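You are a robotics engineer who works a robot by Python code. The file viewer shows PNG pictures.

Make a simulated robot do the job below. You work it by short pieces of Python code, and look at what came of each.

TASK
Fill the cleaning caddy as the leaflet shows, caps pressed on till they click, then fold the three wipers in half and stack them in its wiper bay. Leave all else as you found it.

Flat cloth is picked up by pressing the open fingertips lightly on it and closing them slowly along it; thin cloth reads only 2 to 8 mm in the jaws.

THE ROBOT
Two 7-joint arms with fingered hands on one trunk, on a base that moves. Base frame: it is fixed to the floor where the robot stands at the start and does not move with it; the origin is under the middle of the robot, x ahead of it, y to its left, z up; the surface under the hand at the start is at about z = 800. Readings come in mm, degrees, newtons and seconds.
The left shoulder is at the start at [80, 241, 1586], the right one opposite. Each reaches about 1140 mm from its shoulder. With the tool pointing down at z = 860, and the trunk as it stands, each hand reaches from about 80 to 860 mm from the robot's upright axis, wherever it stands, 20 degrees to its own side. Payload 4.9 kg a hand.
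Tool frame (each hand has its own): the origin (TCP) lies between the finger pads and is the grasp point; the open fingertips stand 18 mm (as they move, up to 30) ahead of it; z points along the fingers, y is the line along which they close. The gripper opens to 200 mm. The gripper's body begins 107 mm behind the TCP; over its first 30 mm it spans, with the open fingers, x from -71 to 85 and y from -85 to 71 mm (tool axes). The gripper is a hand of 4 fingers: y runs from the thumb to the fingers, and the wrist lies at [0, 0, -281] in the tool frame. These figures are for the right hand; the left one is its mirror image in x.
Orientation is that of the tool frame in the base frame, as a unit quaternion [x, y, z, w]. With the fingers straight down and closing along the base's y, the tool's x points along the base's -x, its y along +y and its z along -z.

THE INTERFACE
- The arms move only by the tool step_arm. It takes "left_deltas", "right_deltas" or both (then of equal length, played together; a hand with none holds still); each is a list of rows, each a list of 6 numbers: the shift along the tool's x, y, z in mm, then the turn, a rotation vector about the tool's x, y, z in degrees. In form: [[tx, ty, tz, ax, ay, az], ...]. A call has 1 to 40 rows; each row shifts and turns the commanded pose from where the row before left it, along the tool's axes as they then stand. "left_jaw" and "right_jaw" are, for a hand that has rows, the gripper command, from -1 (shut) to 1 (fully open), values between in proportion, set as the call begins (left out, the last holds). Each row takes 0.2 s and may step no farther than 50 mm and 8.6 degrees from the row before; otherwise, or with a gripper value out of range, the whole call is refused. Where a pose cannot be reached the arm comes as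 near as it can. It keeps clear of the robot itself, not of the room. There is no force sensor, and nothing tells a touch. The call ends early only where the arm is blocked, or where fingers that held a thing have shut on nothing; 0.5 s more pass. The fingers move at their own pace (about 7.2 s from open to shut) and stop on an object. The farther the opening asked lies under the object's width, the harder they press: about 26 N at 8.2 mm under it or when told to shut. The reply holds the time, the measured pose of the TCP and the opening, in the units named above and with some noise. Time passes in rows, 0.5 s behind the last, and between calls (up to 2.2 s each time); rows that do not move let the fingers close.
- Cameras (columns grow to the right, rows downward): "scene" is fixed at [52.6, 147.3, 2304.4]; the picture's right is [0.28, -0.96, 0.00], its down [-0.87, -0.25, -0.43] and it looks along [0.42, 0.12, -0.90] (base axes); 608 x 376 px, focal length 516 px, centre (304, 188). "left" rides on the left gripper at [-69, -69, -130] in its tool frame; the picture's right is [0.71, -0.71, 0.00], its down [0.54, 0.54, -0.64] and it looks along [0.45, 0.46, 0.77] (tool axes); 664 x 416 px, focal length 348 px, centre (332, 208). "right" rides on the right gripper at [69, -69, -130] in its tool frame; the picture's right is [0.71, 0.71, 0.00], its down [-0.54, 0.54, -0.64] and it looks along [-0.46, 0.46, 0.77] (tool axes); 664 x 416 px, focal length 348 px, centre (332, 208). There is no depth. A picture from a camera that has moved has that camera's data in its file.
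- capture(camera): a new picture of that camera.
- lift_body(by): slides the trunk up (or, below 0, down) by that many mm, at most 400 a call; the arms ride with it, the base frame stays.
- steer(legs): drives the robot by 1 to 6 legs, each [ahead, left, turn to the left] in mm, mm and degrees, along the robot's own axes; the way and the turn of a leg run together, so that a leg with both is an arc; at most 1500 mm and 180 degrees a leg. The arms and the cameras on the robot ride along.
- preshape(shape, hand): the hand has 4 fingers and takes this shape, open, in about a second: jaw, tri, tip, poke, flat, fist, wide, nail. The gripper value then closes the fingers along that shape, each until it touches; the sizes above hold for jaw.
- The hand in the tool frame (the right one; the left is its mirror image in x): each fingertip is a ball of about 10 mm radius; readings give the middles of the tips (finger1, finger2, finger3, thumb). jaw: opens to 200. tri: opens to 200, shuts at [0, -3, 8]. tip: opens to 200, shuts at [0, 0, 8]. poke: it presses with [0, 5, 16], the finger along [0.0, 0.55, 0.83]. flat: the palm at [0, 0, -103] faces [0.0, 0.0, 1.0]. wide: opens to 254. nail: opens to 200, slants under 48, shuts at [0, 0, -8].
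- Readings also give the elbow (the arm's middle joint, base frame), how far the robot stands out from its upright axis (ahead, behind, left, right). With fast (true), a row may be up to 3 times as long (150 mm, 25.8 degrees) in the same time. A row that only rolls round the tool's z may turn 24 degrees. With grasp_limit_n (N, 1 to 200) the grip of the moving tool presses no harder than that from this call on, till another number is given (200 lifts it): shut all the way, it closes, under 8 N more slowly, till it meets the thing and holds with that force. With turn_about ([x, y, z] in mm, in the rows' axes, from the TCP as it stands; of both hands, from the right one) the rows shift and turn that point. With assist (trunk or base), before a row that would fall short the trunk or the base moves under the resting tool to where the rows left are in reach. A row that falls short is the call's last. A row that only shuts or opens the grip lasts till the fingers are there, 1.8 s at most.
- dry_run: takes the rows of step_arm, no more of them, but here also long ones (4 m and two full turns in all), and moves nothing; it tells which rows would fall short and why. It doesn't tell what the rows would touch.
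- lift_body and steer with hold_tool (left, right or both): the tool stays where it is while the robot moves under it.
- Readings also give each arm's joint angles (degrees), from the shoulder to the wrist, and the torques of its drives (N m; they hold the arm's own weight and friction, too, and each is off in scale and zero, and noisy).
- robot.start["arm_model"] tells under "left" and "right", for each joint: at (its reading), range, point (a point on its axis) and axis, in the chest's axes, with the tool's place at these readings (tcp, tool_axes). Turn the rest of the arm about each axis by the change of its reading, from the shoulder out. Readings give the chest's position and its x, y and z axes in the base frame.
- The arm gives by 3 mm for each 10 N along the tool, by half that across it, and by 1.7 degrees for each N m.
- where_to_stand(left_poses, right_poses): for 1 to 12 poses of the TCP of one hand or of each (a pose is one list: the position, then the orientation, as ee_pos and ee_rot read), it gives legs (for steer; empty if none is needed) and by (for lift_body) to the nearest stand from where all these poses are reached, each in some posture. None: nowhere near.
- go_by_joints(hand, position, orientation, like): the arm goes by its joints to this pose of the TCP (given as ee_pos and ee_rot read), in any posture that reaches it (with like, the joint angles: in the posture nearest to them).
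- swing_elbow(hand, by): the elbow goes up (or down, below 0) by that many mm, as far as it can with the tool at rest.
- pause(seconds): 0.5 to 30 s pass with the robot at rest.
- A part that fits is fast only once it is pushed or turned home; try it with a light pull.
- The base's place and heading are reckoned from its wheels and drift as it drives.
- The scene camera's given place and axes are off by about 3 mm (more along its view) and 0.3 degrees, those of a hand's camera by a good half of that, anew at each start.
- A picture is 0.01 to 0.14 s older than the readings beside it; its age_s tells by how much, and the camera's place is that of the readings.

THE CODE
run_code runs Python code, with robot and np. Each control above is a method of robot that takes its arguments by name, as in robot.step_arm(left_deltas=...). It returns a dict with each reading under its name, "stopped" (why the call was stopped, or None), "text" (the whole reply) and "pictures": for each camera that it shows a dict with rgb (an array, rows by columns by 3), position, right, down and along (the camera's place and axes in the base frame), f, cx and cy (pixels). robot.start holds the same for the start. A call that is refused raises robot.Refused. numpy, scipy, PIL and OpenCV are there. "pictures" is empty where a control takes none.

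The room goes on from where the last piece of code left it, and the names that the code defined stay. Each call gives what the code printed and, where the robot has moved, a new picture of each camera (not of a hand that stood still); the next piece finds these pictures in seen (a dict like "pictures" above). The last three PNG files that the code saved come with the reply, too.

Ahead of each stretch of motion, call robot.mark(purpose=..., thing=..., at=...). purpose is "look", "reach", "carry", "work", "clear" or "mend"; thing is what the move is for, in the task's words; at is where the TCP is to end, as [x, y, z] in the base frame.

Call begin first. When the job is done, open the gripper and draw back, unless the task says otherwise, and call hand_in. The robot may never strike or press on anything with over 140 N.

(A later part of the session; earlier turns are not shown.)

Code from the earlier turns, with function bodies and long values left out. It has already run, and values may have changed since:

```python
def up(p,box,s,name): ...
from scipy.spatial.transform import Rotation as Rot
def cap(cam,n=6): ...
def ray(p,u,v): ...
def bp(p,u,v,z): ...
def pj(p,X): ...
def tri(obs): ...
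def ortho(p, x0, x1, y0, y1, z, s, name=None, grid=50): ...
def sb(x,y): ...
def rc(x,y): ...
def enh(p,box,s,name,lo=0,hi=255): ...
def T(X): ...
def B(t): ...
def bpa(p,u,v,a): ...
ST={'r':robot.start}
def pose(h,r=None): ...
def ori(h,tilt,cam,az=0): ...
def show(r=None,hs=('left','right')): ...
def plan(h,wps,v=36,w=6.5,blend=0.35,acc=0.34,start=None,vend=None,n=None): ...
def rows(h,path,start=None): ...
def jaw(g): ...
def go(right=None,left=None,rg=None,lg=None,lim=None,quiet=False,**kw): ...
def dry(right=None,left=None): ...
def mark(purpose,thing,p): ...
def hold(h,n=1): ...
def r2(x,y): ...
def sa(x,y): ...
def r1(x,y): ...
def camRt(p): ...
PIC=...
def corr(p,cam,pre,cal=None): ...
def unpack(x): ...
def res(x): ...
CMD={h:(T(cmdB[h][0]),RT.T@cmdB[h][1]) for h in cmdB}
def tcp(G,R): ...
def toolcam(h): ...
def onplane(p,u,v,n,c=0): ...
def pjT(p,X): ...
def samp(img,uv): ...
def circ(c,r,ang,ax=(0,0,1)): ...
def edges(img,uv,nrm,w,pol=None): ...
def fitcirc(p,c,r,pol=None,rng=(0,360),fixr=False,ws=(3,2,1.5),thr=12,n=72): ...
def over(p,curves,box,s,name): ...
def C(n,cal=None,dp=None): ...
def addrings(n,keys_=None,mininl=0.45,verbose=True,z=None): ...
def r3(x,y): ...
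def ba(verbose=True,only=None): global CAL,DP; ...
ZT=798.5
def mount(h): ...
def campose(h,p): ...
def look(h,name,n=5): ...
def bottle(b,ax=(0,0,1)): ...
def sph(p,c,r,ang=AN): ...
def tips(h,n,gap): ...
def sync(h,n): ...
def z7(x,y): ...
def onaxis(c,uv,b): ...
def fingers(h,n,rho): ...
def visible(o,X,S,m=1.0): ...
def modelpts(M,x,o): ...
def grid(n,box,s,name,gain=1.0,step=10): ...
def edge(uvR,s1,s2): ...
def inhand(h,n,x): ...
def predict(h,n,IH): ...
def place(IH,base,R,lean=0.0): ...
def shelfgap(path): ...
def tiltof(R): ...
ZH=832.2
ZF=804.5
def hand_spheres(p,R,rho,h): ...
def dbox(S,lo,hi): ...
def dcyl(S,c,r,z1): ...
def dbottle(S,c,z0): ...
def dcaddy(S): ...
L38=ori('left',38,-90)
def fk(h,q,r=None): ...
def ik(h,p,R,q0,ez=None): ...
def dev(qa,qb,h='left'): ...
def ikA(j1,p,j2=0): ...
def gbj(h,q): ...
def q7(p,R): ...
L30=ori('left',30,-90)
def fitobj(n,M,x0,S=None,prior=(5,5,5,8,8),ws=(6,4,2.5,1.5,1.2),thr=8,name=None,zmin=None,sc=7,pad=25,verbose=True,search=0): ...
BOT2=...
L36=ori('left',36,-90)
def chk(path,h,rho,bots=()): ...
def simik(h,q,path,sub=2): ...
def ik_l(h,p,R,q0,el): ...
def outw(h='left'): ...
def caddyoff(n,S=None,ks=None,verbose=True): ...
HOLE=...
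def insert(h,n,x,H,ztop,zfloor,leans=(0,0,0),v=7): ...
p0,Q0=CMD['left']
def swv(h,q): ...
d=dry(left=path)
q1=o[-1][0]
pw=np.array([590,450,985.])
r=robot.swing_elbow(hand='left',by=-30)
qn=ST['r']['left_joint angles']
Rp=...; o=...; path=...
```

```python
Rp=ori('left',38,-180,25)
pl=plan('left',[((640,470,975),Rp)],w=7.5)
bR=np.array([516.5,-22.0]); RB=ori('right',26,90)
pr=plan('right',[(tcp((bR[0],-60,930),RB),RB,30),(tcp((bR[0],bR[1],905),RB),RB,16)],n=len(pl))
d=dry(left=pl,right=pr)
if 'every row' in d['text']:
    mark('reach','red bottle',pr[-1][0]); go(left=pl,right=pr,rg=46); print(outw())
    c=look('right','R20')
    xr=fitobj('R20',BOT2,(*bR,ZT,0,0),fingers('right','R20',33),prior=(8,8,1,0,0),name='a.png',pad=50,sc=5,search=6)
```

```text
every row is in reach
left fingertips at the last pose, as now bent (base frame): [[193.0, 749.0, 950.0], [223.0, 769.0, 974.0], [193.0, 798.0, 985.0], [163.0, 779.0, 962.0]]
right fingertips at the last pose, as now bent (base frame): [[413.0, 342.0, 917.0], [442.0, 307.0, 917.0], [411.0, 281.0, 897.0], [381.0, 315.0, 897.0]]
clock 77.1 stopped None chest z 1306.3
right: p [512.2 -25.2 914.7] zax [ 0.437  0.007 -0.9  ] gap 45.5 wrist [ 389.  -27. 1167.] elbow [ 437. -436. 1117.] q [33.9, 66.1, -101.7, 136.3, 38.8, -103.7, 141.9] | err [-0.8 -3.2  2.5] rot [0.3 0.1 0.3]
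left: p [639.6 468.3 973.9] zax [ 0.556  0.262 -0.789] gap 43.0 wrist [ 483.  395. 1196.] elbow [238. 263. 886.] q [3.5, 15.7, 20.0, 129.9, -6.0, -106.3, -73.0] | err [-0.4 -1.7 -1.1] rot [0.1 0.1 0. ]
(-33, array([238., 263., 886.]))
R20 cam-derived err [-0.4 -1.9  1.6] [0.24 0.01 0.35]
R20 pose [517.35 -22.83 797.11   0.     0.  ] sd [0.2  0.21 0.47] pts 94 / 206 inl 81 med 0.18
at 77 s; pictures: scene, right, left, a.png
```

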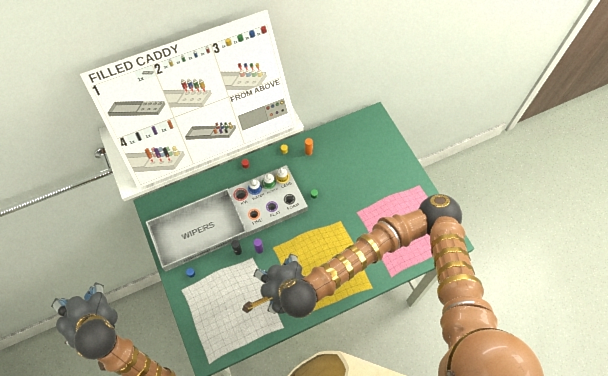

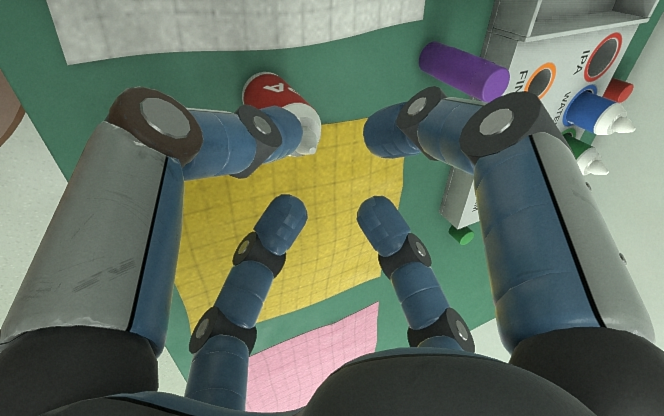

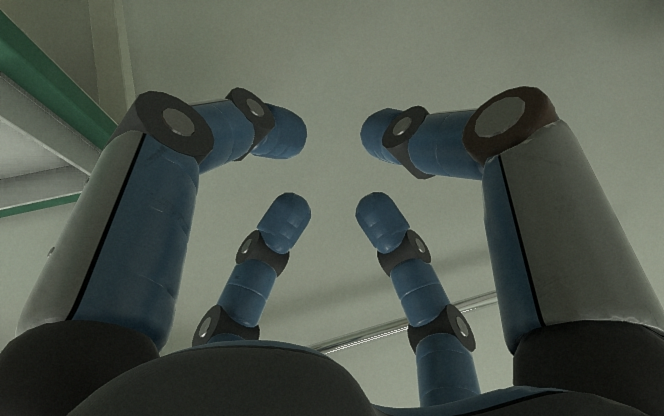

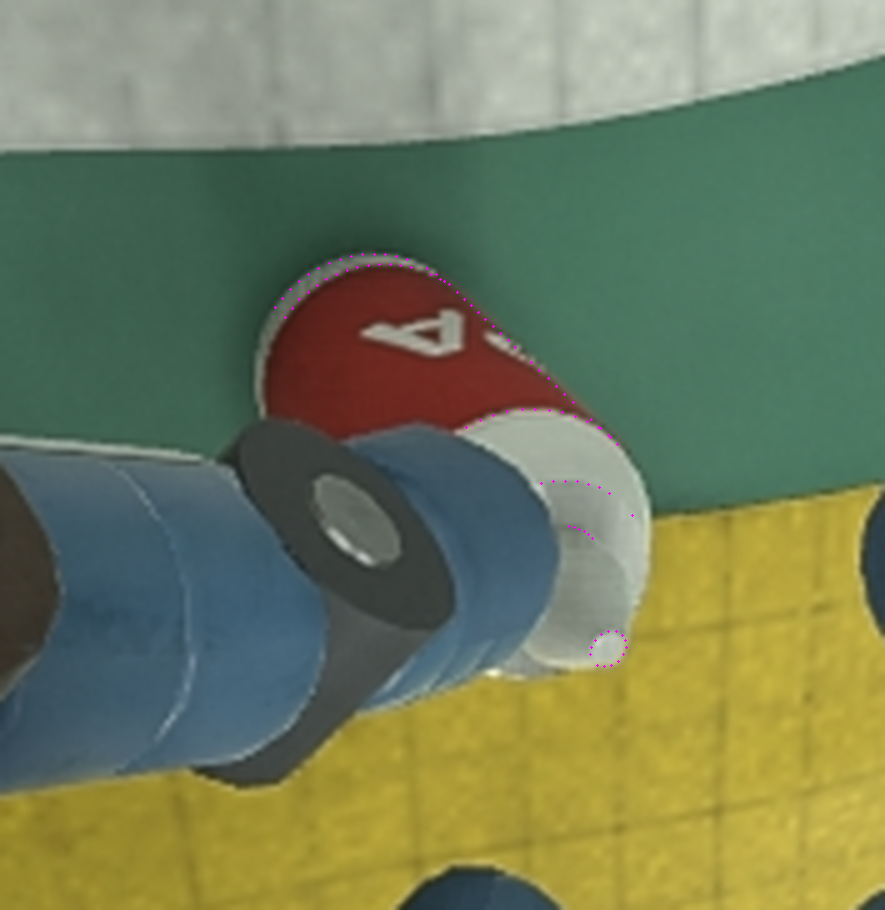

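```python
sync('right','R20'); bR=np.array([517.1,-22.5]); Gr=np.array([bR[0]-1.5,bR[1]+0.7,798+55.5])
path=plan('right',[(tcp(Gr+[0,0,30],RB),RB,18),(tcp(Gr,RB),RB,14)])
mark('reach','red bottle',path[-1][0]); go(right=path)
c=look('right','R21'); xr=fitobj('R21',BOT2,(*bR,798,0,0),fingers('right','R21',33),prior=(8,8,2,0,0),search=3)
q,Q=campose('right',PIC['R21'][0]); G=q+8*Q[:,2]; print('G',G,'rel',G-xr[:3])
dl=np.array([xr[0]-1.5-G[0],xr[1]+0.7-G[1],0]); print(dl)
if np.abs(dl).max()<3:
    p,R_=CMD['right']; go(right=[(p+dl,R_)]*4,rg=0,lim=10)
    c=look('right','R22'); x=fitobj('R22',BOT2,xr+[1.5,-1,0.5,-1.5,0],fingers('right','R22',24),name='a.png',pad=50,sc=5); IH=inhand('right','R22',x)
```

```text
clock 78.8 stopped None chest z 1306.3
right: p [511.8 -23.3 861.1] zax [ 0.437 -0.001 -0.899] gap 45.5 wrist [ 389.  -23. 1114.] elbow [ 424. -436. 1096.] q [34.8, 63.6, -108.1, 132.8, 32.7, -99.6, 142.2] | err [-0.3 -1.5  0.4] rot [ 0.1  0.1 -0.3]
R21 cam-derived err [ 0.1 -0.2 -0.6] [ 0.16  0.02 -0.2 ]
R21 pose [517.37 -22.82 798.17   0.     0.  ] sd [0.14 0.2  0.27] pts 154 / 206 inl 133 med 0.2
G [515.73643752 -21.96513374 852.88062279] rel [-1.63546685  0.85444961 54.70711471]
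[ 0.13546685 -0.15444961  0.        ]
clock 80.5 stopped None chest z 1306.2
right: p [511.7 -23.3 861. ] zax [ 0.437  0.001 -0.9  ] gap 27.4 wrist [ 389.  -24. 1114.] elbow [ 425. -437. 1096.] q [34.9, 63.6, -108.1, 132.8, 32.7, -99.6, 142.2] | err [-0.5 -1.4  0.3] rot [ 0.2  0.1 -0.2]
R22 cam-derived err [-0.1 -0.2 -0.7] [ 0.17  0.05 -0.19]
R22 pose [521.19 -23.57 799.74  -2.9   -1.08] sd [0.21 0.18 0.38 0.18 0.18] pts 140 / 206 inl 130 med 0.13
at 81 s; pictures: scene, right, a.png
```

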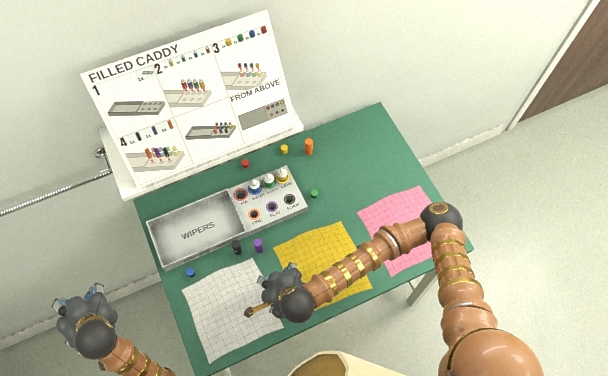

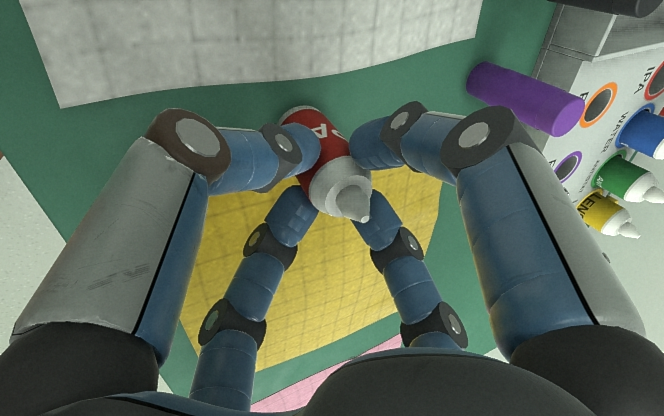

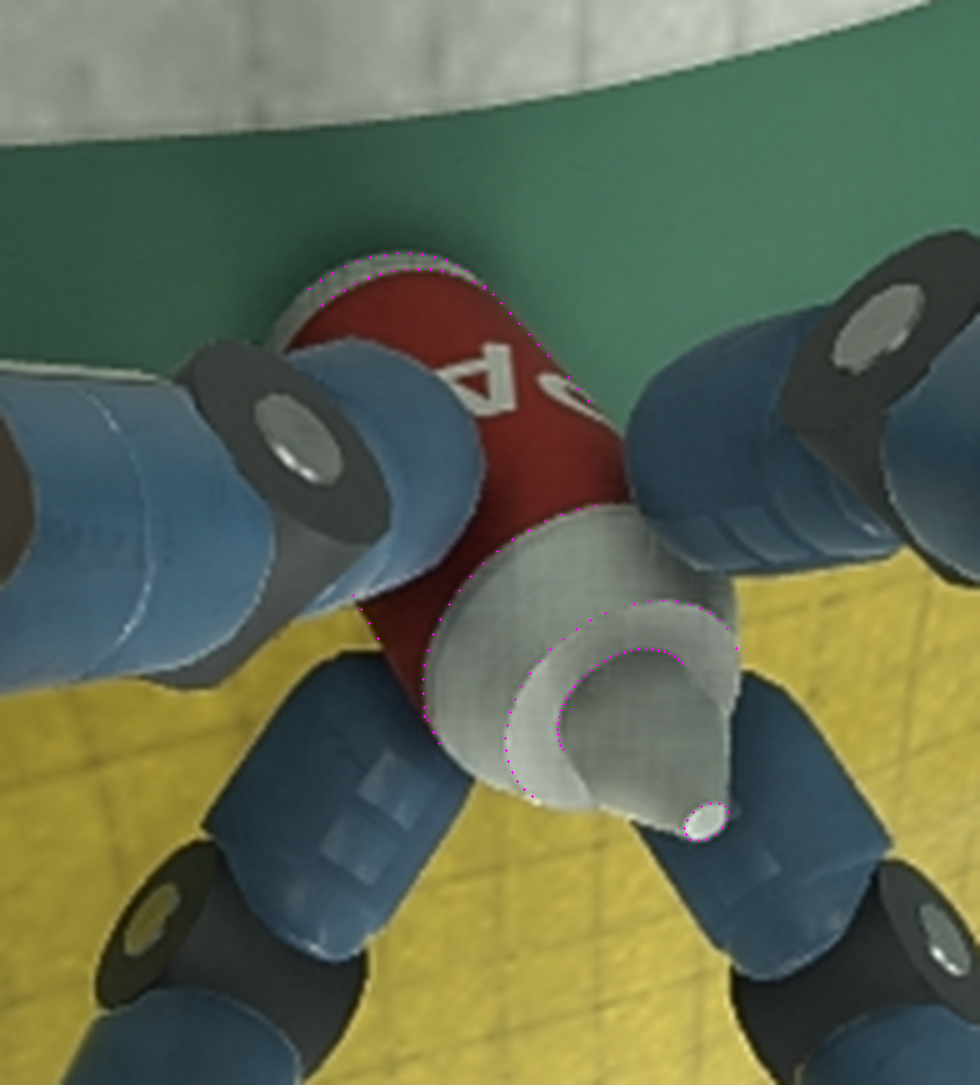

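```python
sync('right','R22'); p0,Q0=CMD['right']
ph,Rh=place(IH,(839.7,-28.3,ZH+7),RB,lean=0.8); print(tiltof(Rh))
path=plan('right',[(p0+[10,0,50],Q0,24),(p0+[80,0,92],Q0),(p0+[200,-2,92],Q0),(ph+[-12,0,16],Q0,30),(ph+[0,0,6],Rh,14),(ph,Rh,10)])
g=chk(path,'right',24,[((839.9,-76.5),ZF),((657,-14),786),((680,47),786)]); print('base',[(p+R@IH[0]).round(0).tolist() for p,R in path]); d=dry(right=path)
if 'every row' in d['text'] and g>9:
    mark('carry','red bottle',ph); go(right=path)
    c=look('right','R23')
    x=fitobj('R23',BOT2,predict('right','R23',IH),fingers('right','R23',24),name='a.png',pad=70,sc=4); print('pred',predict('right','R23',IH).round(2))
    d=caddyoff('R23',fingers('right','R23',24)); print(HOLE['hR']+d)
```

```text
23.9
shelf [331.0, 325.0, 315.0, 292.0, 260.0, 228.0, 193.0, 158.0, 125.0, 96.0, 72.0, 50.0, 33.0, 20.0, 17.0, 19.0]
caddy [170, 172, 174, 165, 150, 136, 118, 103, 90, 82, 73, 63, 54, 46, 41, 38]
bottle (839.9, -76.5) [274, 273, 271, 258, 236, 212, 182, 152, 123, 95, 69, 47, 32, 26, 21, 20]
bottle (657, -14) [100, 101, 105, 97, 85, 78, 64, 58, 65, 72, 82, 95, 108, 114, 115, 114]
bottle (680, 47) [124, 127, 132, 126, 113, 101, 89, 77, 72, 68, 72, 79, 88, 93, 93, 92]
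base [[522.0, -24.0, 806.0], [525.0, -24.0, 820.0], [531.0, -24.0, 841.0], [551.0, -24.0, 861.0], [580.0, -24.0, 879.0], [612.0, -24.0, 890.0], [647.0, -24.0, 892.0], [682.0, -25.0, 892.0], [716.0, -25.0, 890.0], [745.0, -26.0, 884.0], [773.0, -26.0, 875.0], [800.0, -27.0, 865.0], [825.0, -27.0, 856.0], [837.0, -28.0, 847.0], [840.0, -28.0, 842.0], [840.0, -28.0, 839.0]]
every row is in reach
right fingertips at the last pose, as now bent (base frame): [[659.0, 538.0, 900.0], [683.0, 512.0, 901.0], [657.0, 494.0, 887.0], [637.0, 518.0, 886.0]]
clock 84.0 stopped None chest z 1306.5
right: p [833.1 -26.2 899.9] zax [ 0.406 -0.02  -0.914] gap 27.8 wrist [ 719.  -20. 1157.] elbow [ 487. -369. 1170.] q [22.6, 72.1, -88.2, 85.5, 49.9, -80.4, 109.0] | err [ 0.2 -0.5  0.2] rot [-0.3 -0.1 -0.1]
R23 cam-derived err [ 0.6  0.8 -0.7] [-0.3  -0.08 -0.  ]
R23 pose [840.41 -28.24 838.4   -0.65   0.76] sd [0.23 0.21 0.43 0.19 0.2 ] pts 129 / 206 inl 105 med 0.21
pred [840.36 -27.8  838.48  -0.88   0.3 ]
R23 caddy shift [ 0.07 -0.21  0.43] sd [0.09 0.13 0.21] {'hY': 10, 'hG': 9, 'hB': 14, 'hR': 33, 'hK': 7, 'hP': 24, 'hO': 0} med 0.13
[839.7728305  -28.60538695 832.63028685]
at 84 s; pictures: scene, right, a.png
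```

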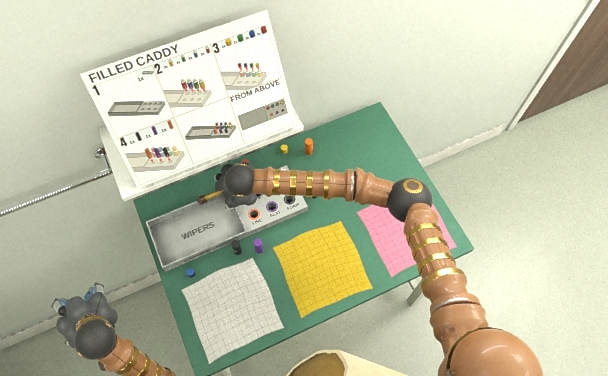

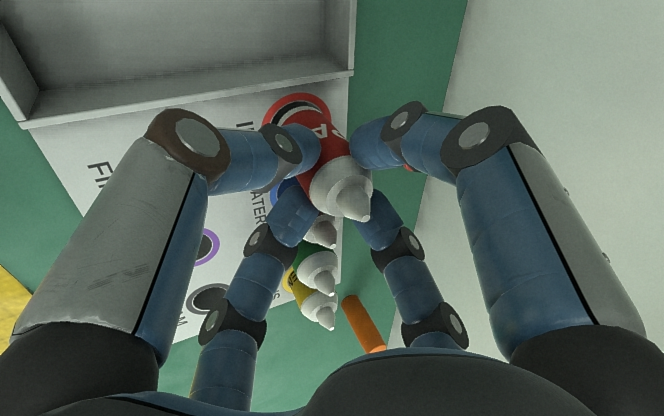

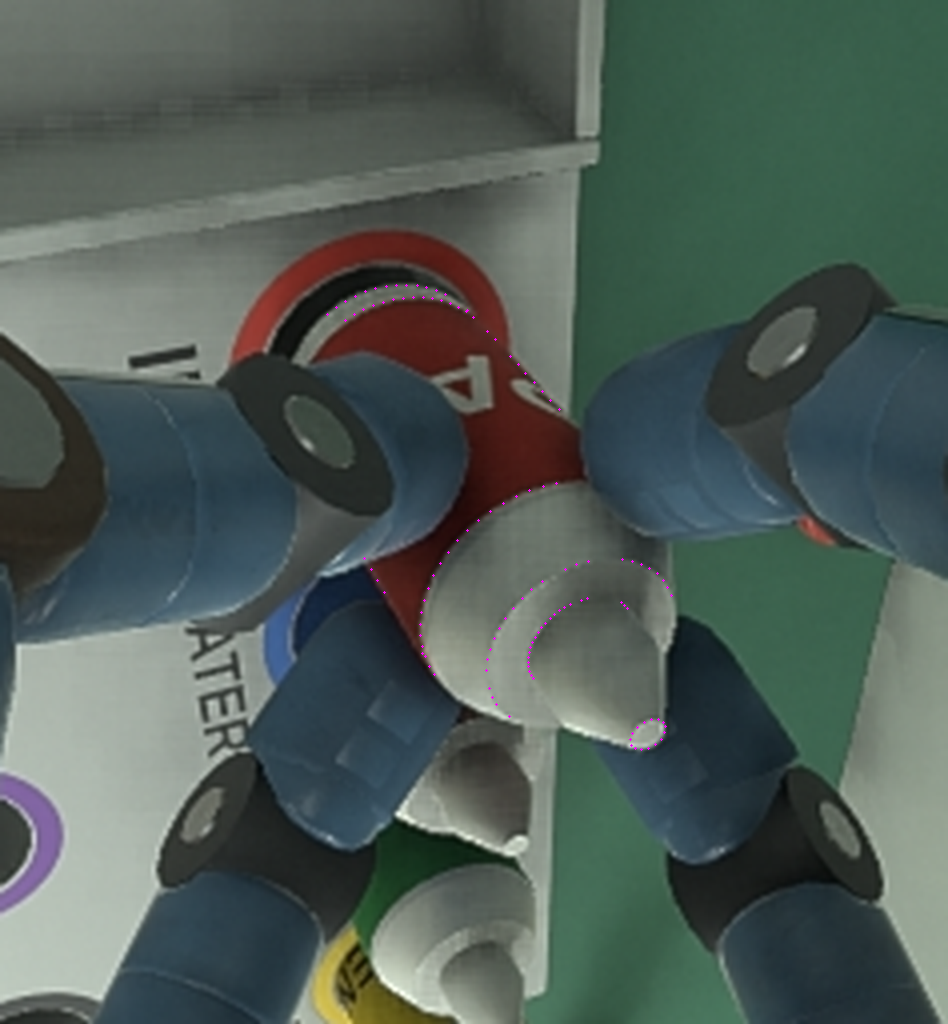

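```python
path,IH=insert('right','R23',x,(839.8,-28.5),ZH,ZF+0.1,(0.6,0.4,0.2))
chk(path,'right',24,[((839.9,-76.5),ZF)])
mark('carry','red bottle',path[-1][0]); go(right=path)
c=look('right','R24')
x=fitobj('R24',BOT2,predict('right','R24',IH),fingers('right','R24',24),zmin=ZH+1); print('pred',predict('right','R24',IH).round(2))
d=caddyoff('R24',fingers('right','R24',24))
CAP=dict(circles=[(0,11.6,82),(22,11.2,180)],lines=[(1,20.5,11.6)])
for hh in (20,21,22,23):
    M=dict(circles=[(0,11.6,82),(hh,11.3,180)],lines=[(1,hh-1.5,11.6)]); print(hh,end=' '); fitobj('L18',M,(947,-85,800.4,0,0),prior=(5,5,3,0,0),search=3,name='a.png' if hh==22 else None,pad=8,sc=14)
```

```text
shelf [19.0, 20.0, 22.0, 23.0, 24.0, 26.0, 28.0, 30.0, 30.0]
caddy [37, 35, 32, 28, 23, 17, 11, 7, 6]
bottle (839.9, -76.5) [19, 18, 16, 15, 13, 11, 10, 8, 7]
clock 86.2 stopped None chest z 1305.3
right: p [832.1 -27.2 866.3] zax [ 0.394 -0.008 -0.919] gap 27.8 wrist [ 721.  -25. 1125.] elbow [ 482. -368. 1154.] q [22.7, 70.1, -89.5, 83.7, 49.1, -77.7, 108.6] | err [-1.2 -1.2  1. ] rot [ 0.   0.3 -0.1]
R24 cam-derived err [-0.9  0.1  0. ] [-0.01  0.3  -0.02]
R24 pose [839.23 -27.69 804.42  -0.34  -0.93] sd [0.51 0.85 0.58 0.55 0.94] pts 94 / 206 inl 88 med 0.13
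pred [838.55 -28.42 804.59   0.1    0.01]
R24 caddy shift [-0.28  0.02  0.23] sd [0.1  0.18 0.2 ] {'hY': 29, 'hG': 33, 'hB': 9, 'hR': 21, 'hK': 0, 'hP': 12, 'hO': 0} med 0.24
20 L18 pose [945.01 -86.05 801.98   0.     0.  ] sd [0.85 0.43 1.  ] pts 74 / 100 inl 70 med 0.13
21 L18 pose [943.45 -86.83 803.95   0.     0.  ] sd [0.67 0.34 0.7 ] pts 95 / 100 inl 83 med 0.18
22 L18 pose [945.32 -85.91 801.59   0.     0.  ] sd [0.61 0.31 0.67] pts 95 / 100 inl 89 med 0.14
23 L18 pose [946.91 -85.08 799.58   0.     0.  ] sd [0.78 0.39 0.86] pts 93 / 100 inl 79 med 0.22
at 86 s; pictures: scene, right, a.png
```

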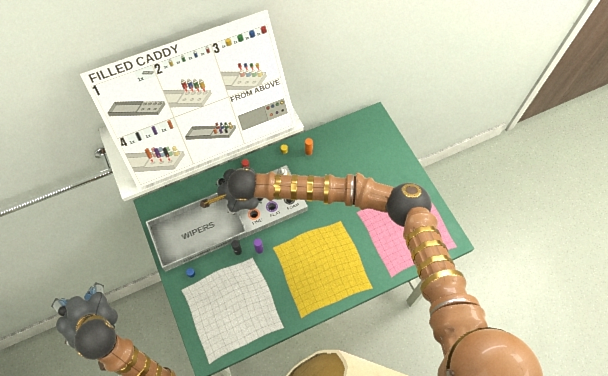

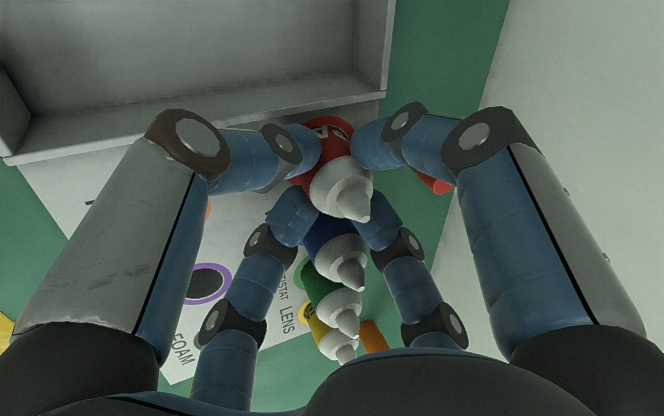

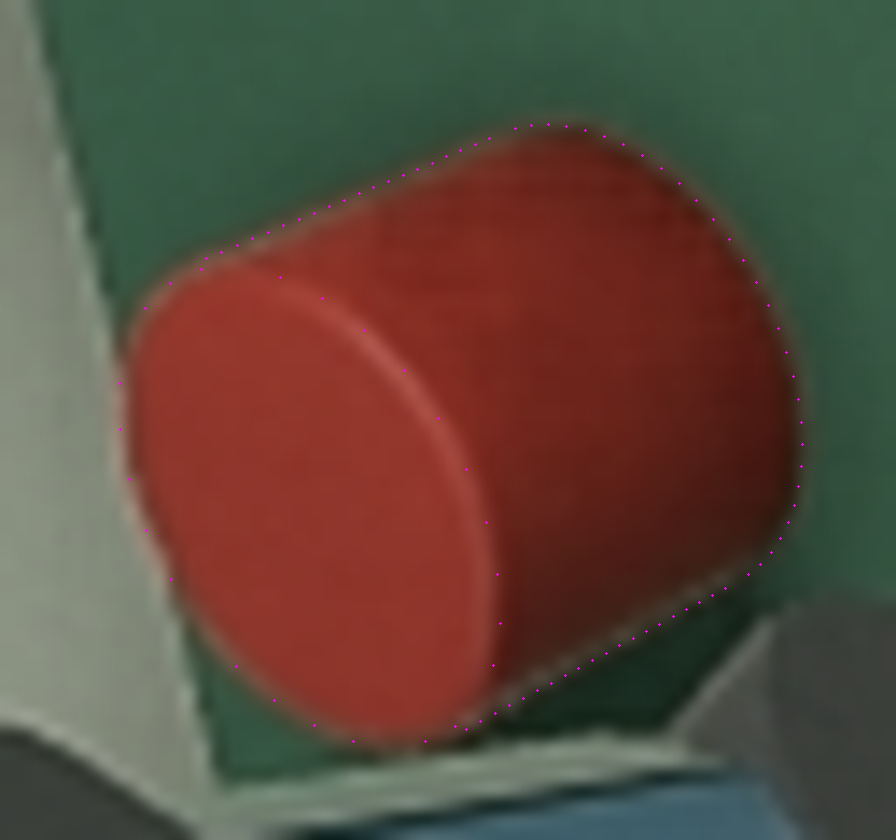

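```python
def orz(h,tilt,cam,psi): return Rot.from_euler('z',psi,degrees=True).as_matrix()@ori(h,tilt,cam)
def hand_spheres(p,R,rho,h):
    ch=[(rho,8),(0.85*rho+26,-10),(0.55*rho+52,-47),(57,-103)]; out=[]
    for d in ([1,0],[0,1],[-1,0],[0,-1]):
        P_=[np.array([d[0]*a,d[1]*a,z]) for a,z in ch]
        for i,(r0,r1) in enumerate(((10,11.5),(11.5,13),(13,14))):
            for t in np.linspace(0,1,9): out.append((*(P_[i]*(1-t)+P_[i+1]*t),r0*(1-t)+r1*t))
        out.append((d[0]*48,d[1]*48,-130,26))
    sx=1 if h=='right' else -1
    out+=[(74*sx,-74,-139,20),(0,0,-150,50)]
    S=np.array(out); S[:,:3]=p+S[:,:3]@R.T; return S
CAPPED=set()
TUBES={'tO':(904.4,-295.2),'tP':(657.2,-14.0),'tK':(680,47)}; CAPS={'cY':(946,-224),'cR':(947.5,-85.5),'cG':(754.2,-244.2),'cB':(672,198)}
def clear(p,R,rho,h='right',skip=()):
    S=hand_spheres(p,R,rho,h); o={'caddy':dcaddy(S),'wall':(995-S[:,0]-S[:,3]).min(),'table':(S[:,2]-S[:,3]-ZT).min(),'shelf':float(shelfgap([(p,R)])[0])}
    for k in ('hY','hG','hB','hR'):
        if k not in skip: o[k]=min(dbottle(S,HOLE[k],ZF),dcyl(S,HOLE[k],11.6,ZF+89) if k in CAPPED else 99)
    for k,v in TUBES.items():
        if k not in skip: o[k]=dcyl(S,v,11.7,(ZF if v[0]>740 and v[0]<780 else ZT)+70)
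    for k,v in CAPS.items():
        if k not in skip: o[k]=dcyl(S,v,11.6,ZT+22.3)
    return o
def worst(o,n=3): return [(k,round(float(v),1)) for k,v in sorted(o.items(),key=lambda kv:kv[1])[:n]]
for k in ('cY','cR','cG','cB'):
    for psi in (-60,-45,-30,-15,0,15,30,45,60):
        R_=orz('right',26,90,psi); o=clear(tcp((*CAPS[k],ZT+20),R_),R_,27,skip=(k,)); o.pop('table'); print(k,psi,worst(o))
```

```text
cY -60 [('wall', -29.4), ('caddy', -3.6), ('hY', 2.6)]
cY -45 [('wall', -10.4), ('caddy', 0.1), ('hY', 8.4)]
cY -30 [('wall', -3.5), ('caddy', 17.7), ('tO', 20.6)]
cY -15 [('wall', 6.0), ('caddy', 12.3), ('hY', 17.2)]
cY 0 [('caddy', 2.0), ('hY', 3.6), ('tO', 8.1)]
cY 15 [('tO', -11.4), ('caddy', -3.9), ('wall', 6.0)]
cY 30 [('tO', -13.4), ('wall', -3.5), ('caddy', 0.9)]
cY 45 [('wall', -10.4), ('tO', -0.8), ('caddy', 17.7)]
cY 60 [('wall', -14.1), ('tO', 19.1), ('caddy', 32.5)]
cR -60 [('wall', -30.9), ('caddy', -2.6), ('hR', 6.6)]
cR -45 [('wall', -11.9), ('caddy', -6.2), ('hB', -3.0)]
cR -30 [('caddy', -6.3), ('wall', -5.0), ('hB', -4.7)]
cR -15 [('caddy', -3.2), ('hG', -0.1), ('wall', 4.5)]
cR 0 [('caddy', 3.0), ('hG', 5.1), ('hR', 7.1)]
cR 15 [('caddy', -3.2), ('hB', 0.1), ('wall', 4.5)]
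cR 30 [('caddy', -6.3), ('hB', -6.0), ('wall', -5.0)]
cR 45 [('wall', -11.9), ('caddy', -6.2), ('hG', 1.2)]
cR 60 [('wall', -15.6), ('caddy', -2.6), ('hG', 2.8)]
cG -60 [('caddy', -12.1), ('hY', 48.5), ('hG', 48.5)]
cG -45 [('caddy', -12.1), ('hY', 40.9), ('hG', 63.3)]
cG -30 [('caddy', -12.1), ('hY', 37.1), ('hG', 73.5)]
cG -15 [('caddy', -12.1), ('hY', 38.2), ('hG', 70.9)]
cG 0 [('caddy', -6.2), ('hY', 43.6), ('hG', 72.7)]
cG 15 [('caddy', 1.0), ('hY', 51.4), ('hG', 78.2)]
cG 30 [('caddy', -0.8), ('hY', 60.5), ('hG', 85.9)]
cG 45 [('caddy', -0.7), ('hY', 63.5), ('tO', 85.6)]
cG 60 [('caddy', 1.2), ('hY', 53.8), ('tO', 86.4)]
cB -60 [('caddy', -3.4), ('tK', 93.3), ('hY', 99.0)]
cB -45 [('caddy', -3.2), ('tK', 85.2), ('hY', 99.0)]
cB -30 [('caddy', -0.9), ('tK', 79.6), ('hY', 99.0)]
cB -15 [('caddy', 3.5), ('tK', 78.2), ('hY', 99.0)]
cB 0 [('caddy', 10.2), ('tK', 81.7), ('hY', 99.0)]
cB 15 [('caddy', 3.5), ('tK', 81.9), ('hY', 99.0)]
cB 30 [('caddy', -0.9), ('tK', 62.8), ('hY', 99.0)]
cB 45 [('caddy', -3.2), ('tK', 48.1), ('hY', 99.0)]
cB 60 [('caddy', -3.4), ('tK', 38.8), ('tP', 94.1)]
at 86 s; pictures: none, as the robot has not moved
```

```python
CAPPED={'hY','hG','hB'}
for th in (23,24,25,26):
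    R_=orz('right',th,90,0); o=clear(tcp((CAPS['cR'][0]-1,CAPS['cR'][1],ZT+20),R_),R_,26.5,skip=('cR',)); print('cR',th,worst(o,5))
CAPPED=set()
for psi in (-5,-8,-11):
    R_=orz('right',26,90,psi); o=clear(tcp((*CAPS['cY'],ZT+20),R_),R_,27,skip=('cY',)); print('cY',psi,worst(o,5))
for psi in (75,90):
    R_=orz('right',26,90,psi); o=clear(tcp((*CAPS['cG'],ZT+20),R_),R_,27,skip=('cG',)); print('cG',psi,worst(o,3))
def chk(path,h,rho,skip=(),show_=True):
    os_=[clear(p,R,rho,h,skip) for p,R in path]; m={k:min(o[k] for o in os_) for k in os_[0]}
    if show_: print(len(path),'rows; least clearances',[(k,v,int(np.argmin([o[k] for o in os_]))) for k,v in worst(m,6)])
    return m
sync('right','R24'); p0,Q0=CMD['right']
RY=orz('right',26,90,-8); R34=orz('right',34,90,-8); R38=orz('right',38,90,-4)
cY=np.array(CAPS['cY'])
path=plan('right',[(p0+[0,0,22],Q0,12),(p0+[-4,-4,58],ori('right',30,90),20),(tcp((870,-190,925),R38),R38),(tcp((930,-220,885),R38),R38,24),(tcp((cY[0]-2,cY[1],848),ori('right',30,90)),orz('right',29,90,-8),14)])
m=chk(path,'right',31,skip=()); dry(right=path)
print([worst(clear(p,R,31),1)[0] for p,R in path])
```

```text
cR 23 [('table', 2.7), ('hG', 3.2), ('caddy', 5.9), ('hR', 9.7), ('wall', 12.4)]
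cR 24 [('hG', 1.6), ('table', 2.4), ('caddy', 4.8), ('hR', 8.5), ('wall', 13.0)]
cR 25 [('hG', -0.0), ('table', 2.1), ('caddy', 3.7), ('hR', 7.4), ('wall', 13.5)]
cR 26 [('hG', -1.7), ('table', 1.8), ('caddy', 2.6), ('hR', 6.3), ('hB', 12.5)]
cY -5 [('table', 1.6), ('caddy', 5.0), ('hY', 7.1), ('wall', 11.4), ('tO', 14.0)]
cY -8 [('table', 1.6), ('caddy', 6.9), ('hY', 9.6), ('wall', 9.7), ('tO', 17.4)]
cY -11 [('table', 1.6), ('wall', 8.1), ('caddy', 9.0), ('hY', 12.6), ('tO', 20.6)]
cG 75 [('table', 1.6), ('caddy', 5.2), ('hY', 45.8)]
cG 90 [('table', 1.6), ('caddy', 11.1), ('hY', 39.4)]
17 rows; least clearances [('hR', 0.8, 0), ('caddy', 5.4, 0), ('hB', 7.5, 0), ('hY', 8.1, 12), ('shelf', 10.0, 13), ('wall', 11.1, 16)]
every row is in reach
right fingertips at the last pose, as now bent (base frame): [[873.0, 455.0, 859.0], [893.0, 425.0, 858.0], [866.0, 411.0, 841.0], [850.0, 438.0, 842.0]]
[('hR', 0.8), ('hR', 4.5), ('hR', 7.5), ('hR', 17.7), ('hR', 18.5), ('hB', 16.8), ('hB', 11.3), ('hG', 13.6), ('hG', 17.0), ('hY', 13.9), ('hY', 9.3), ('hY', 8.4), ('hY', 8.1), ('shelf', 10.0), ('hY', 12.1), ('wall', 13.1), ('wall', 11.1)]
at 86 s; pictures: scene
```

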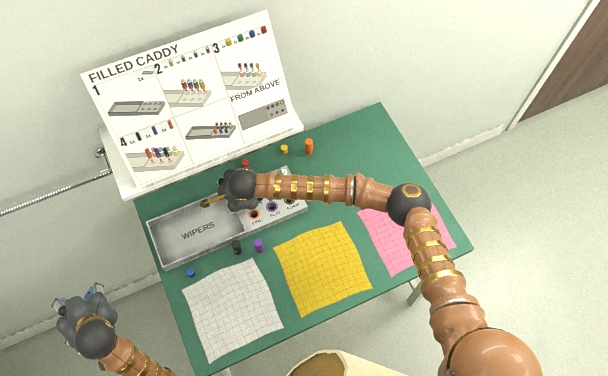

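```python
R40=orz('right',40,90,-6)
path=plan('right',[(p0+[0,0,22],Q0,12),(p0+[-4,-4,62],ori('right',30,90),20),(tcp((872,-200,930),R38),R38),(tcp((932,-224,888),R40),R40,24),(tcp((cY[0]-3,cY[1],848),orz('right',30,90,-8)),orz('right',30,90,-8),14)])
m=chk(path[2:],'right',30); d=dry(right=path)
if 'every row' in d['text']:
    mark('clear','red bottle',p0+[-4,-4,62]); go(right=hold('right',2),rg=42,quiet=True)
    mark('reach','yellow cap',path[-1][0]); go(right=path[:5],quiet=True) if False else None
    go(right=path)
    c=look('right','R25')
    CAP=dict(circles=[(0,11.6,82),(22.1,11.3,180)],lines=[(1,20.5,11.6)])
    xc=fitobj('R25',CAP,(*cY,ZT,0,0),fingers('right','R25',31),prior=(5,5,0,0,0),search=5,name='a.png',pad=40,sc=7)
```

```text
15 rows; least clearances [('hR', 7.4, 0), ('hY', 10.6, 10), ('wall', 13.1, 14), ('hB', 13.4, 0), ('cY', 14.6, 14), ('shelf', 15.0, 11)]
every row is in reach
right fingertips at the last pose, as now bent (base frame): [[872.0, 455.0, 859.0], [892.0, 425.0, 858.0], [865.0, 411.0, 841.0], [849.0, 438.0, 842.0]]
clock 91.9 stopped None chest z 1306.8
right: p [ 939.5 -224.8  855.6] zax [ 0.499 -0.068 -0.864] gap 42.2 wrist [ 799. -206. 1098.] elbow [ 455. -437. 1158.] q [32.8, 70.5, -89.9, 71.8, 46.9, -64.6, 99.5] | err [ 0.5 -1.4  0.7] rot [ 0.1 -0.2  0. ]
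R25 cam-derived err [ 0.8 -0.1 -0.3] [ 0.08 -0.19  0.04]
R25 pose [ 944.13 -222.86  798.5     0.      0.  ] sd [0.11 0.12] pts 40 / 100 inl 30 med 0.18
at 92 s; pictures: scene, right, a.png
```

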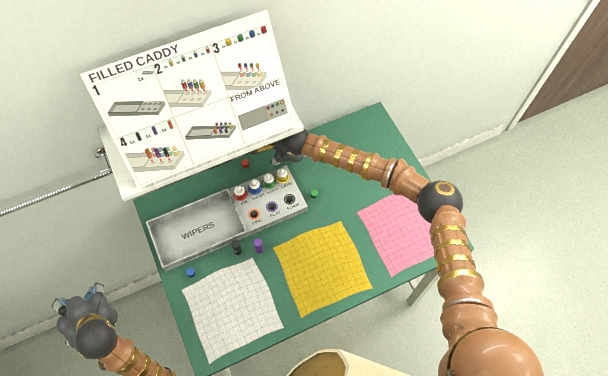

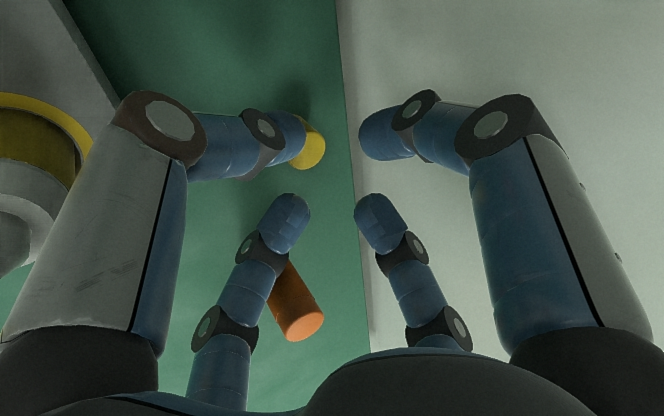

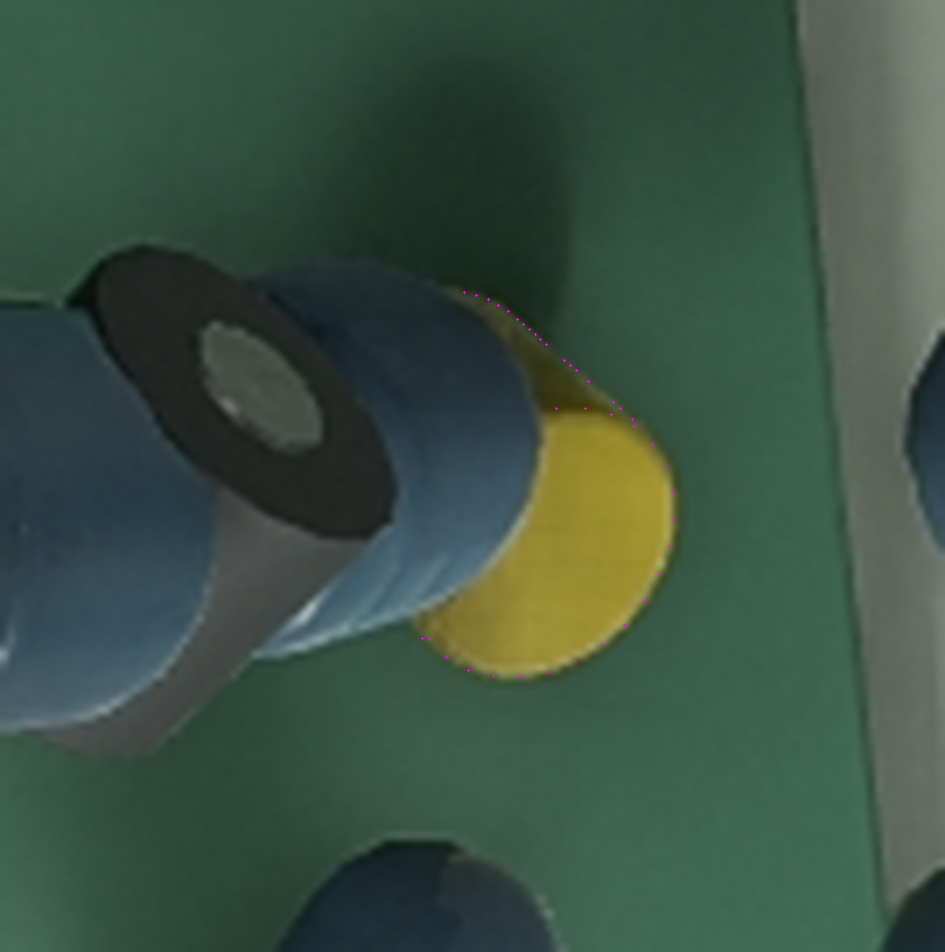

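```python
sync('right','R25'); CAPS['cY']=tuple(xc[:2])
def capG(c,psi,h=19.8,back=1.0,side=0.6):
    v=Rot.from_euler('z',psi,degrees=True).apply([-back,side,0]); return np.array([c[0]+v[0],c[1]+v[1],ZT+h])
RY=orz('right',25.5,90,-9); Gc=capG(xc,-9)
path=plan('right',[(tcp(Gc+[0,0,14],RY),RY,9),(tcp(Gc,RY),RY,7)]); chk(path,'right',27)
mark('reach','yellow cap',path[-1][0]); go(right=path,rg=34)
c=look('right','R26'); xc=fitobj('R26',CAP,xc,fingers('right','R26',27),prior=(5,5,3,0,0),search=3,name='a.png',pad=40,sc=7)
q,Q=campose('right',PIC['R26'][0]); G=q+8*Q[:,2]; print('G',G,'rel',G-xc[:3], capG(xc,-9)-G)
```

```text
6 rows; least clearances [('table', 1.6, 5), ('cY', 4.2, 5), ('caddy', 6.1, 5), ('hY', 8.9, 5), ('wall', 11.6, 3), ('tO', 18.7, 0)]
clock 93.4 stopped None chest z 1306.8
right: p [ 939.2 -222.   827.2] zax [ 0.425 -0.067 -0.903] gap 33.1 wrist [ 820. -203. 1081.] elbow [ 465. -414. 1155.] q [29.5, 70.1, -89.7, 65.1, 51.7, -64.7, 96.5] | err [-0.6 -0.4  1.7] rot [ 0.   0.  -0.1]
R26 cam-derived err [-0.2  0.8  0.6] [ 0.07 -0.03  0.01]
R26 pose [ 944.14 -222.91  798.62    0.      0.  ] sd [0.15 0.34 0.38] pts 74 / 100 inl 69 med 0.1
G [ 943.03276966 -221.25257479  818.92838281] rel [-1.10384226  1.65877333 20.30690831] [ 0.2100146  -0.90972586 -0.62838281]
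at 93 s; pictures: scene, right, a.png
```

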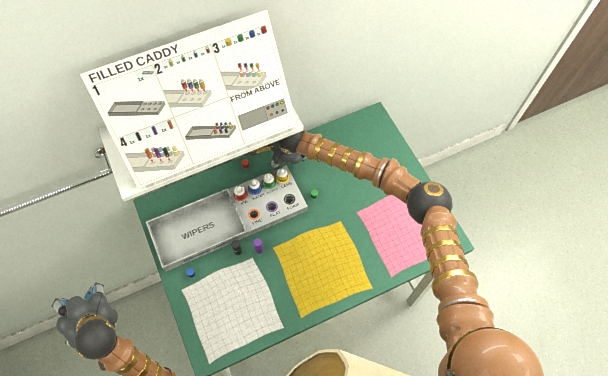

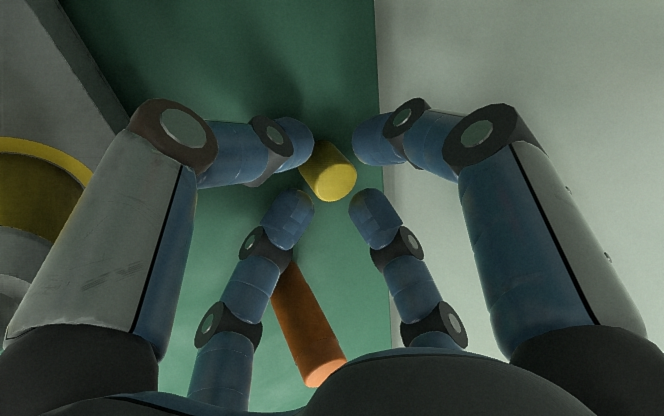

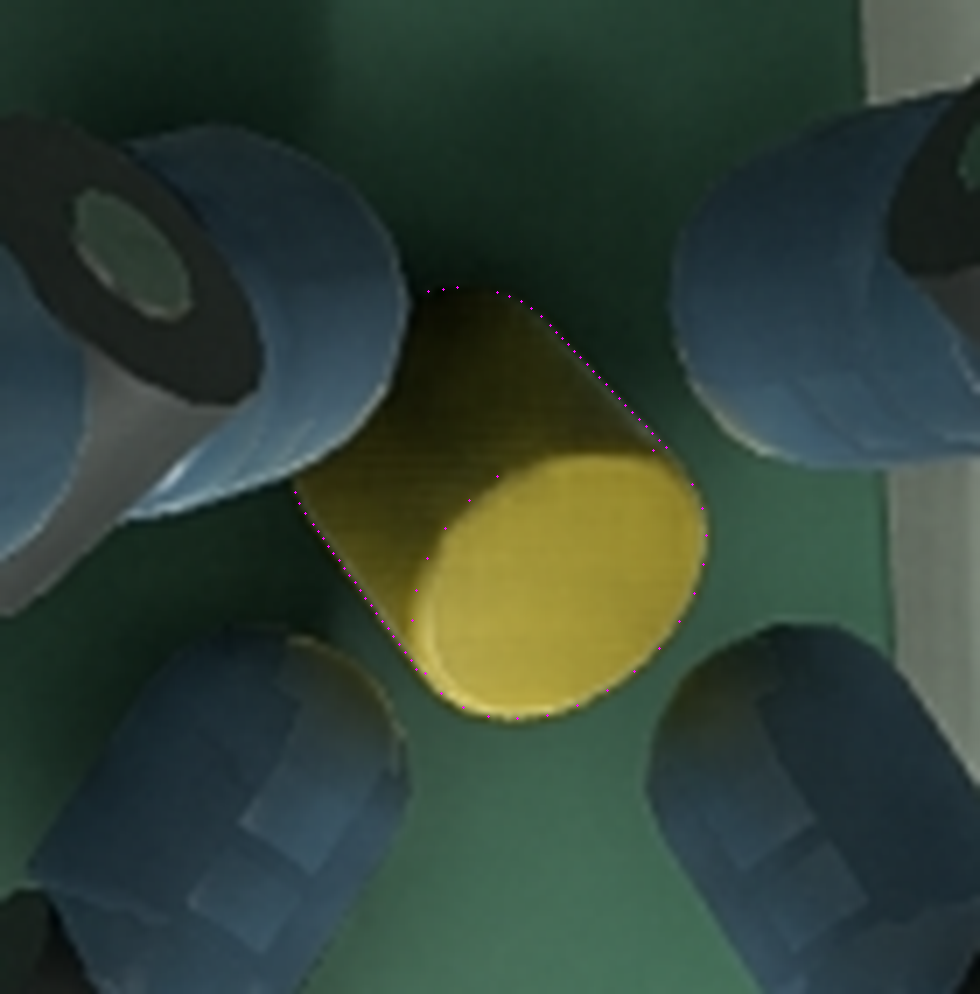

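```python
p,R_=CMD['right']; go(right=[(p+[0.2,-0.9,-1.2],R_)]*4,rg=0,lim=20); print(ST['r']['right_fingertips'])
c=look('right','R27'); x=fitobj('R27',CAP,xc+[1,-1,0.5,-3,0],fingers('right','R27',20),name='a.png',pad=40,sc=7,ws=(5,3,2,1.5,1.2)); IH=inhand('right','R27',x)
```

```text
clock 94.7 stopped None chest z 1306.7
right: p [ 939.3 -222.9  825.5] zax [ 0.423 -0.067 -0.903] gap 19.6 wrist [ 820. -204. 1079.] elbow [ 465. -414. 1154.] q [29.5, 69.9, -89.6, 64.9, 51.7, -64.6, 96.3] | err [-0.8 -0.5  1.2] rot [ 0.   0.1 -0.1]
[[16.3, -0.4, 6.5], [-1.3, 19.2, 6.2], [-19.0, 0.3, 7.1], [0.5, -16.7, 6.9]]
R27 cam-derived err [-0.5  0.8  0.1] [ 0.12  0.03 -0.01]
R27 pose [ 944.72 -224.34  797.85   -6.35   -1.72] sd [0.63 0.87 1.02 1.18 0.78] pts 27 / 100 inl 22 med 0.18
at 95 s; pictures: scene, right, a.png
```

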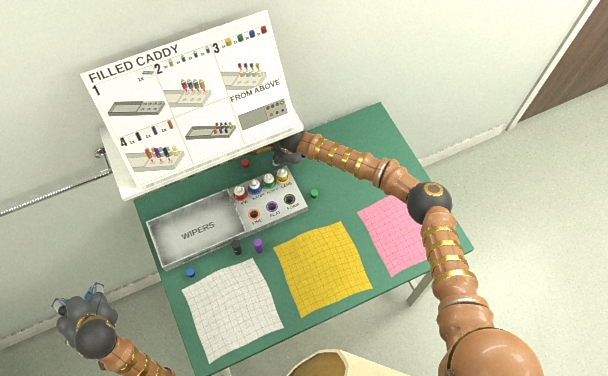

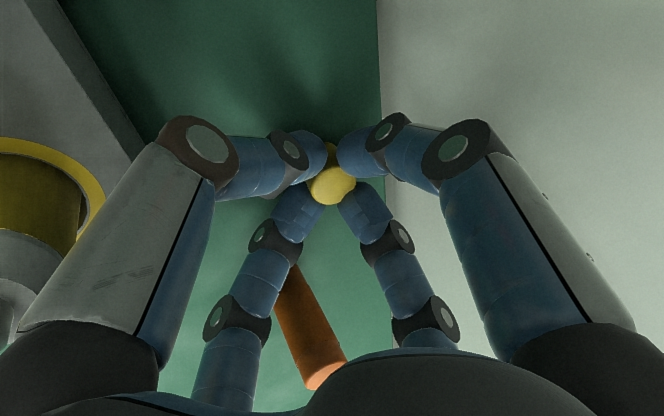

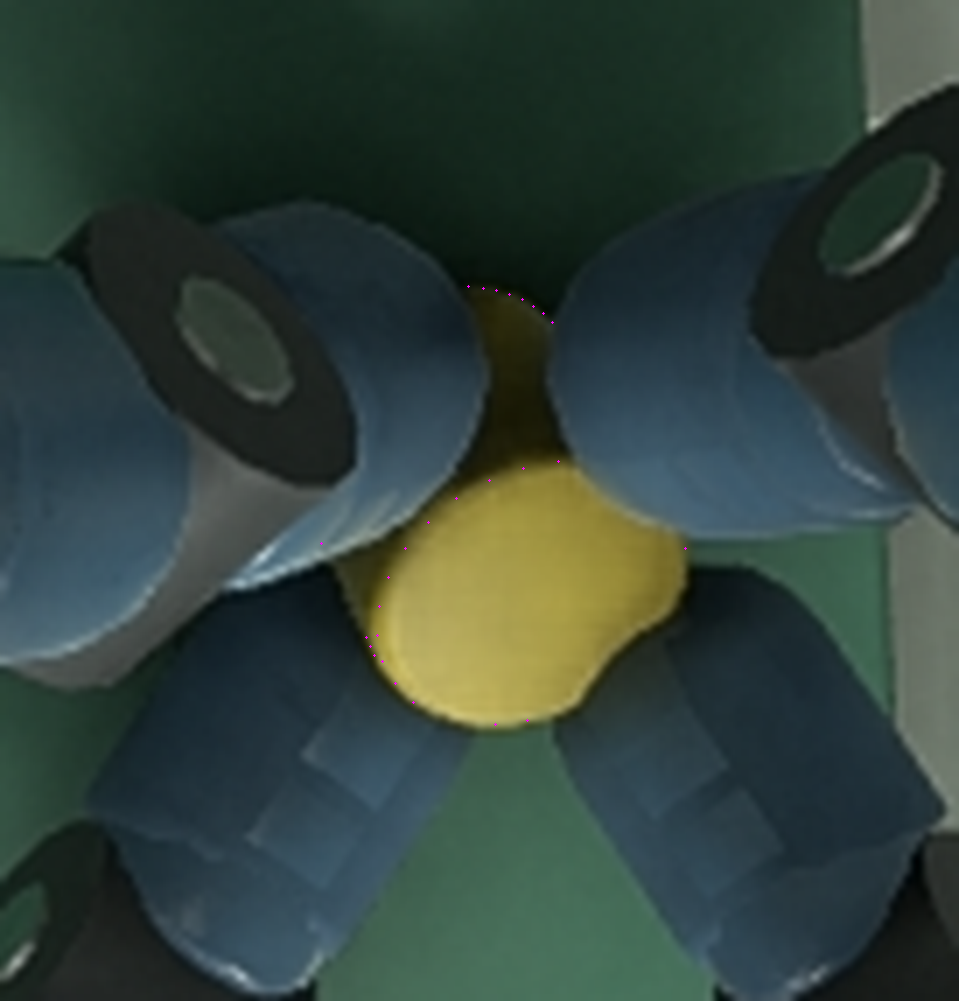

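```python
def capfit(n,x0,h='right',rho=18,name='a.png',prior=(3,3,3,6,6),zmin=None,ws=(3,2,1.5,1.2,1)):
    S=fingers(h,n,rho); S=S.copy(); S[:,3]-=2.2
    q,Q=campose(h,PIC[n][0]); o=T(C(n)['position']); G=q+8*Q[:,2]
    S=S[((S[:,:3]-G)@(o-G))>0]   # only the two fingers on the camera's side hide anything
    return fitobj(n,CAP,x0,S,prior=prior,name=name,pad=40,sc=7,ws=ws,zmin=zmin,thr=6)
CAP=dict(circles=[(0,11.6,82),(21.9,11.35,180),(21.9,11.35,174)],lines=[(1,20.5,11.6)])
xc0=capfit('R26',xc,rho=27,name=None)
x=capfit('R27',x); IH=inhand('right','R27',x)
sync('right','R27'); p0,Q0=CMD['right']
ph,Rh=place(IH,(840.2,-172.7,ZF+88),ori('right',25,90),lean=4); print(tiltof(Rh))
R30=orz('right',30,90,-8)
path=plan('right',[(tcp((941,-222,846),R30),R30,12),(tcp((930,-224,888),R40),R40,16),(tcp((875,-200,928),R38),R38,24),(ph+[0,0,9],Rh,20),(ph,Rh,8)])
CAPS.pop('cY'); m=chk(path,'right',19); print('base',[(p+R@IH[0]).round(0).tolist() for p,R in path]); d=dry(right=path)
```

```text
R26 pose [ 944.06 -222.65  798.67    0.42   -1.73] sd [0.16 0.33 0.35 0.32 0.45] pts 104 / 130 inl 99 med 0.09
R27 pose [ 944.49 -224.    798.21   -6.03   -2.19] sd [0.35 0.56 0.58 0.78 0.56] pts 68 / 130 inl 54 med 0.25
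24.0
14 rows; least clearances [('shelf', 6.0, 11), ('table', 6.0, 0), ('caddy', 9.4, 0), ('hY', 9.6, 0), ('wall', 17.1, 0), ('tO', 22.9, 0)]
base [[944.0, -224.0, 801.0], [944.0, -224.0, 809.0], [944.0, -224.0, 820.0], [943.0, -224.0, 834.0], [940.0, -225.0, 849.0], [936.0, -225.0, 865.0], [924.0, -221.0, 879.0], [906.0, -213.0, 892.0], [887.0, -205.0, 904.0], [870.0, -194.0, 907.0], [852.0, -181.0, 904.0], [842.0, -174.0, 899.0], [840.0, -173.0, 895.0], [840.0, -173.0, 892.0]]
every row is in reach
right fingertips at the last pose, as now bent (base frame): [[753.0, 422.0, 917.0], [771.0, 402.0, 919.0], [753.0, 387.0, 908.0], [737.0, 408.0, 908.0]]
at 95 s; pictures: scene, a.png
```

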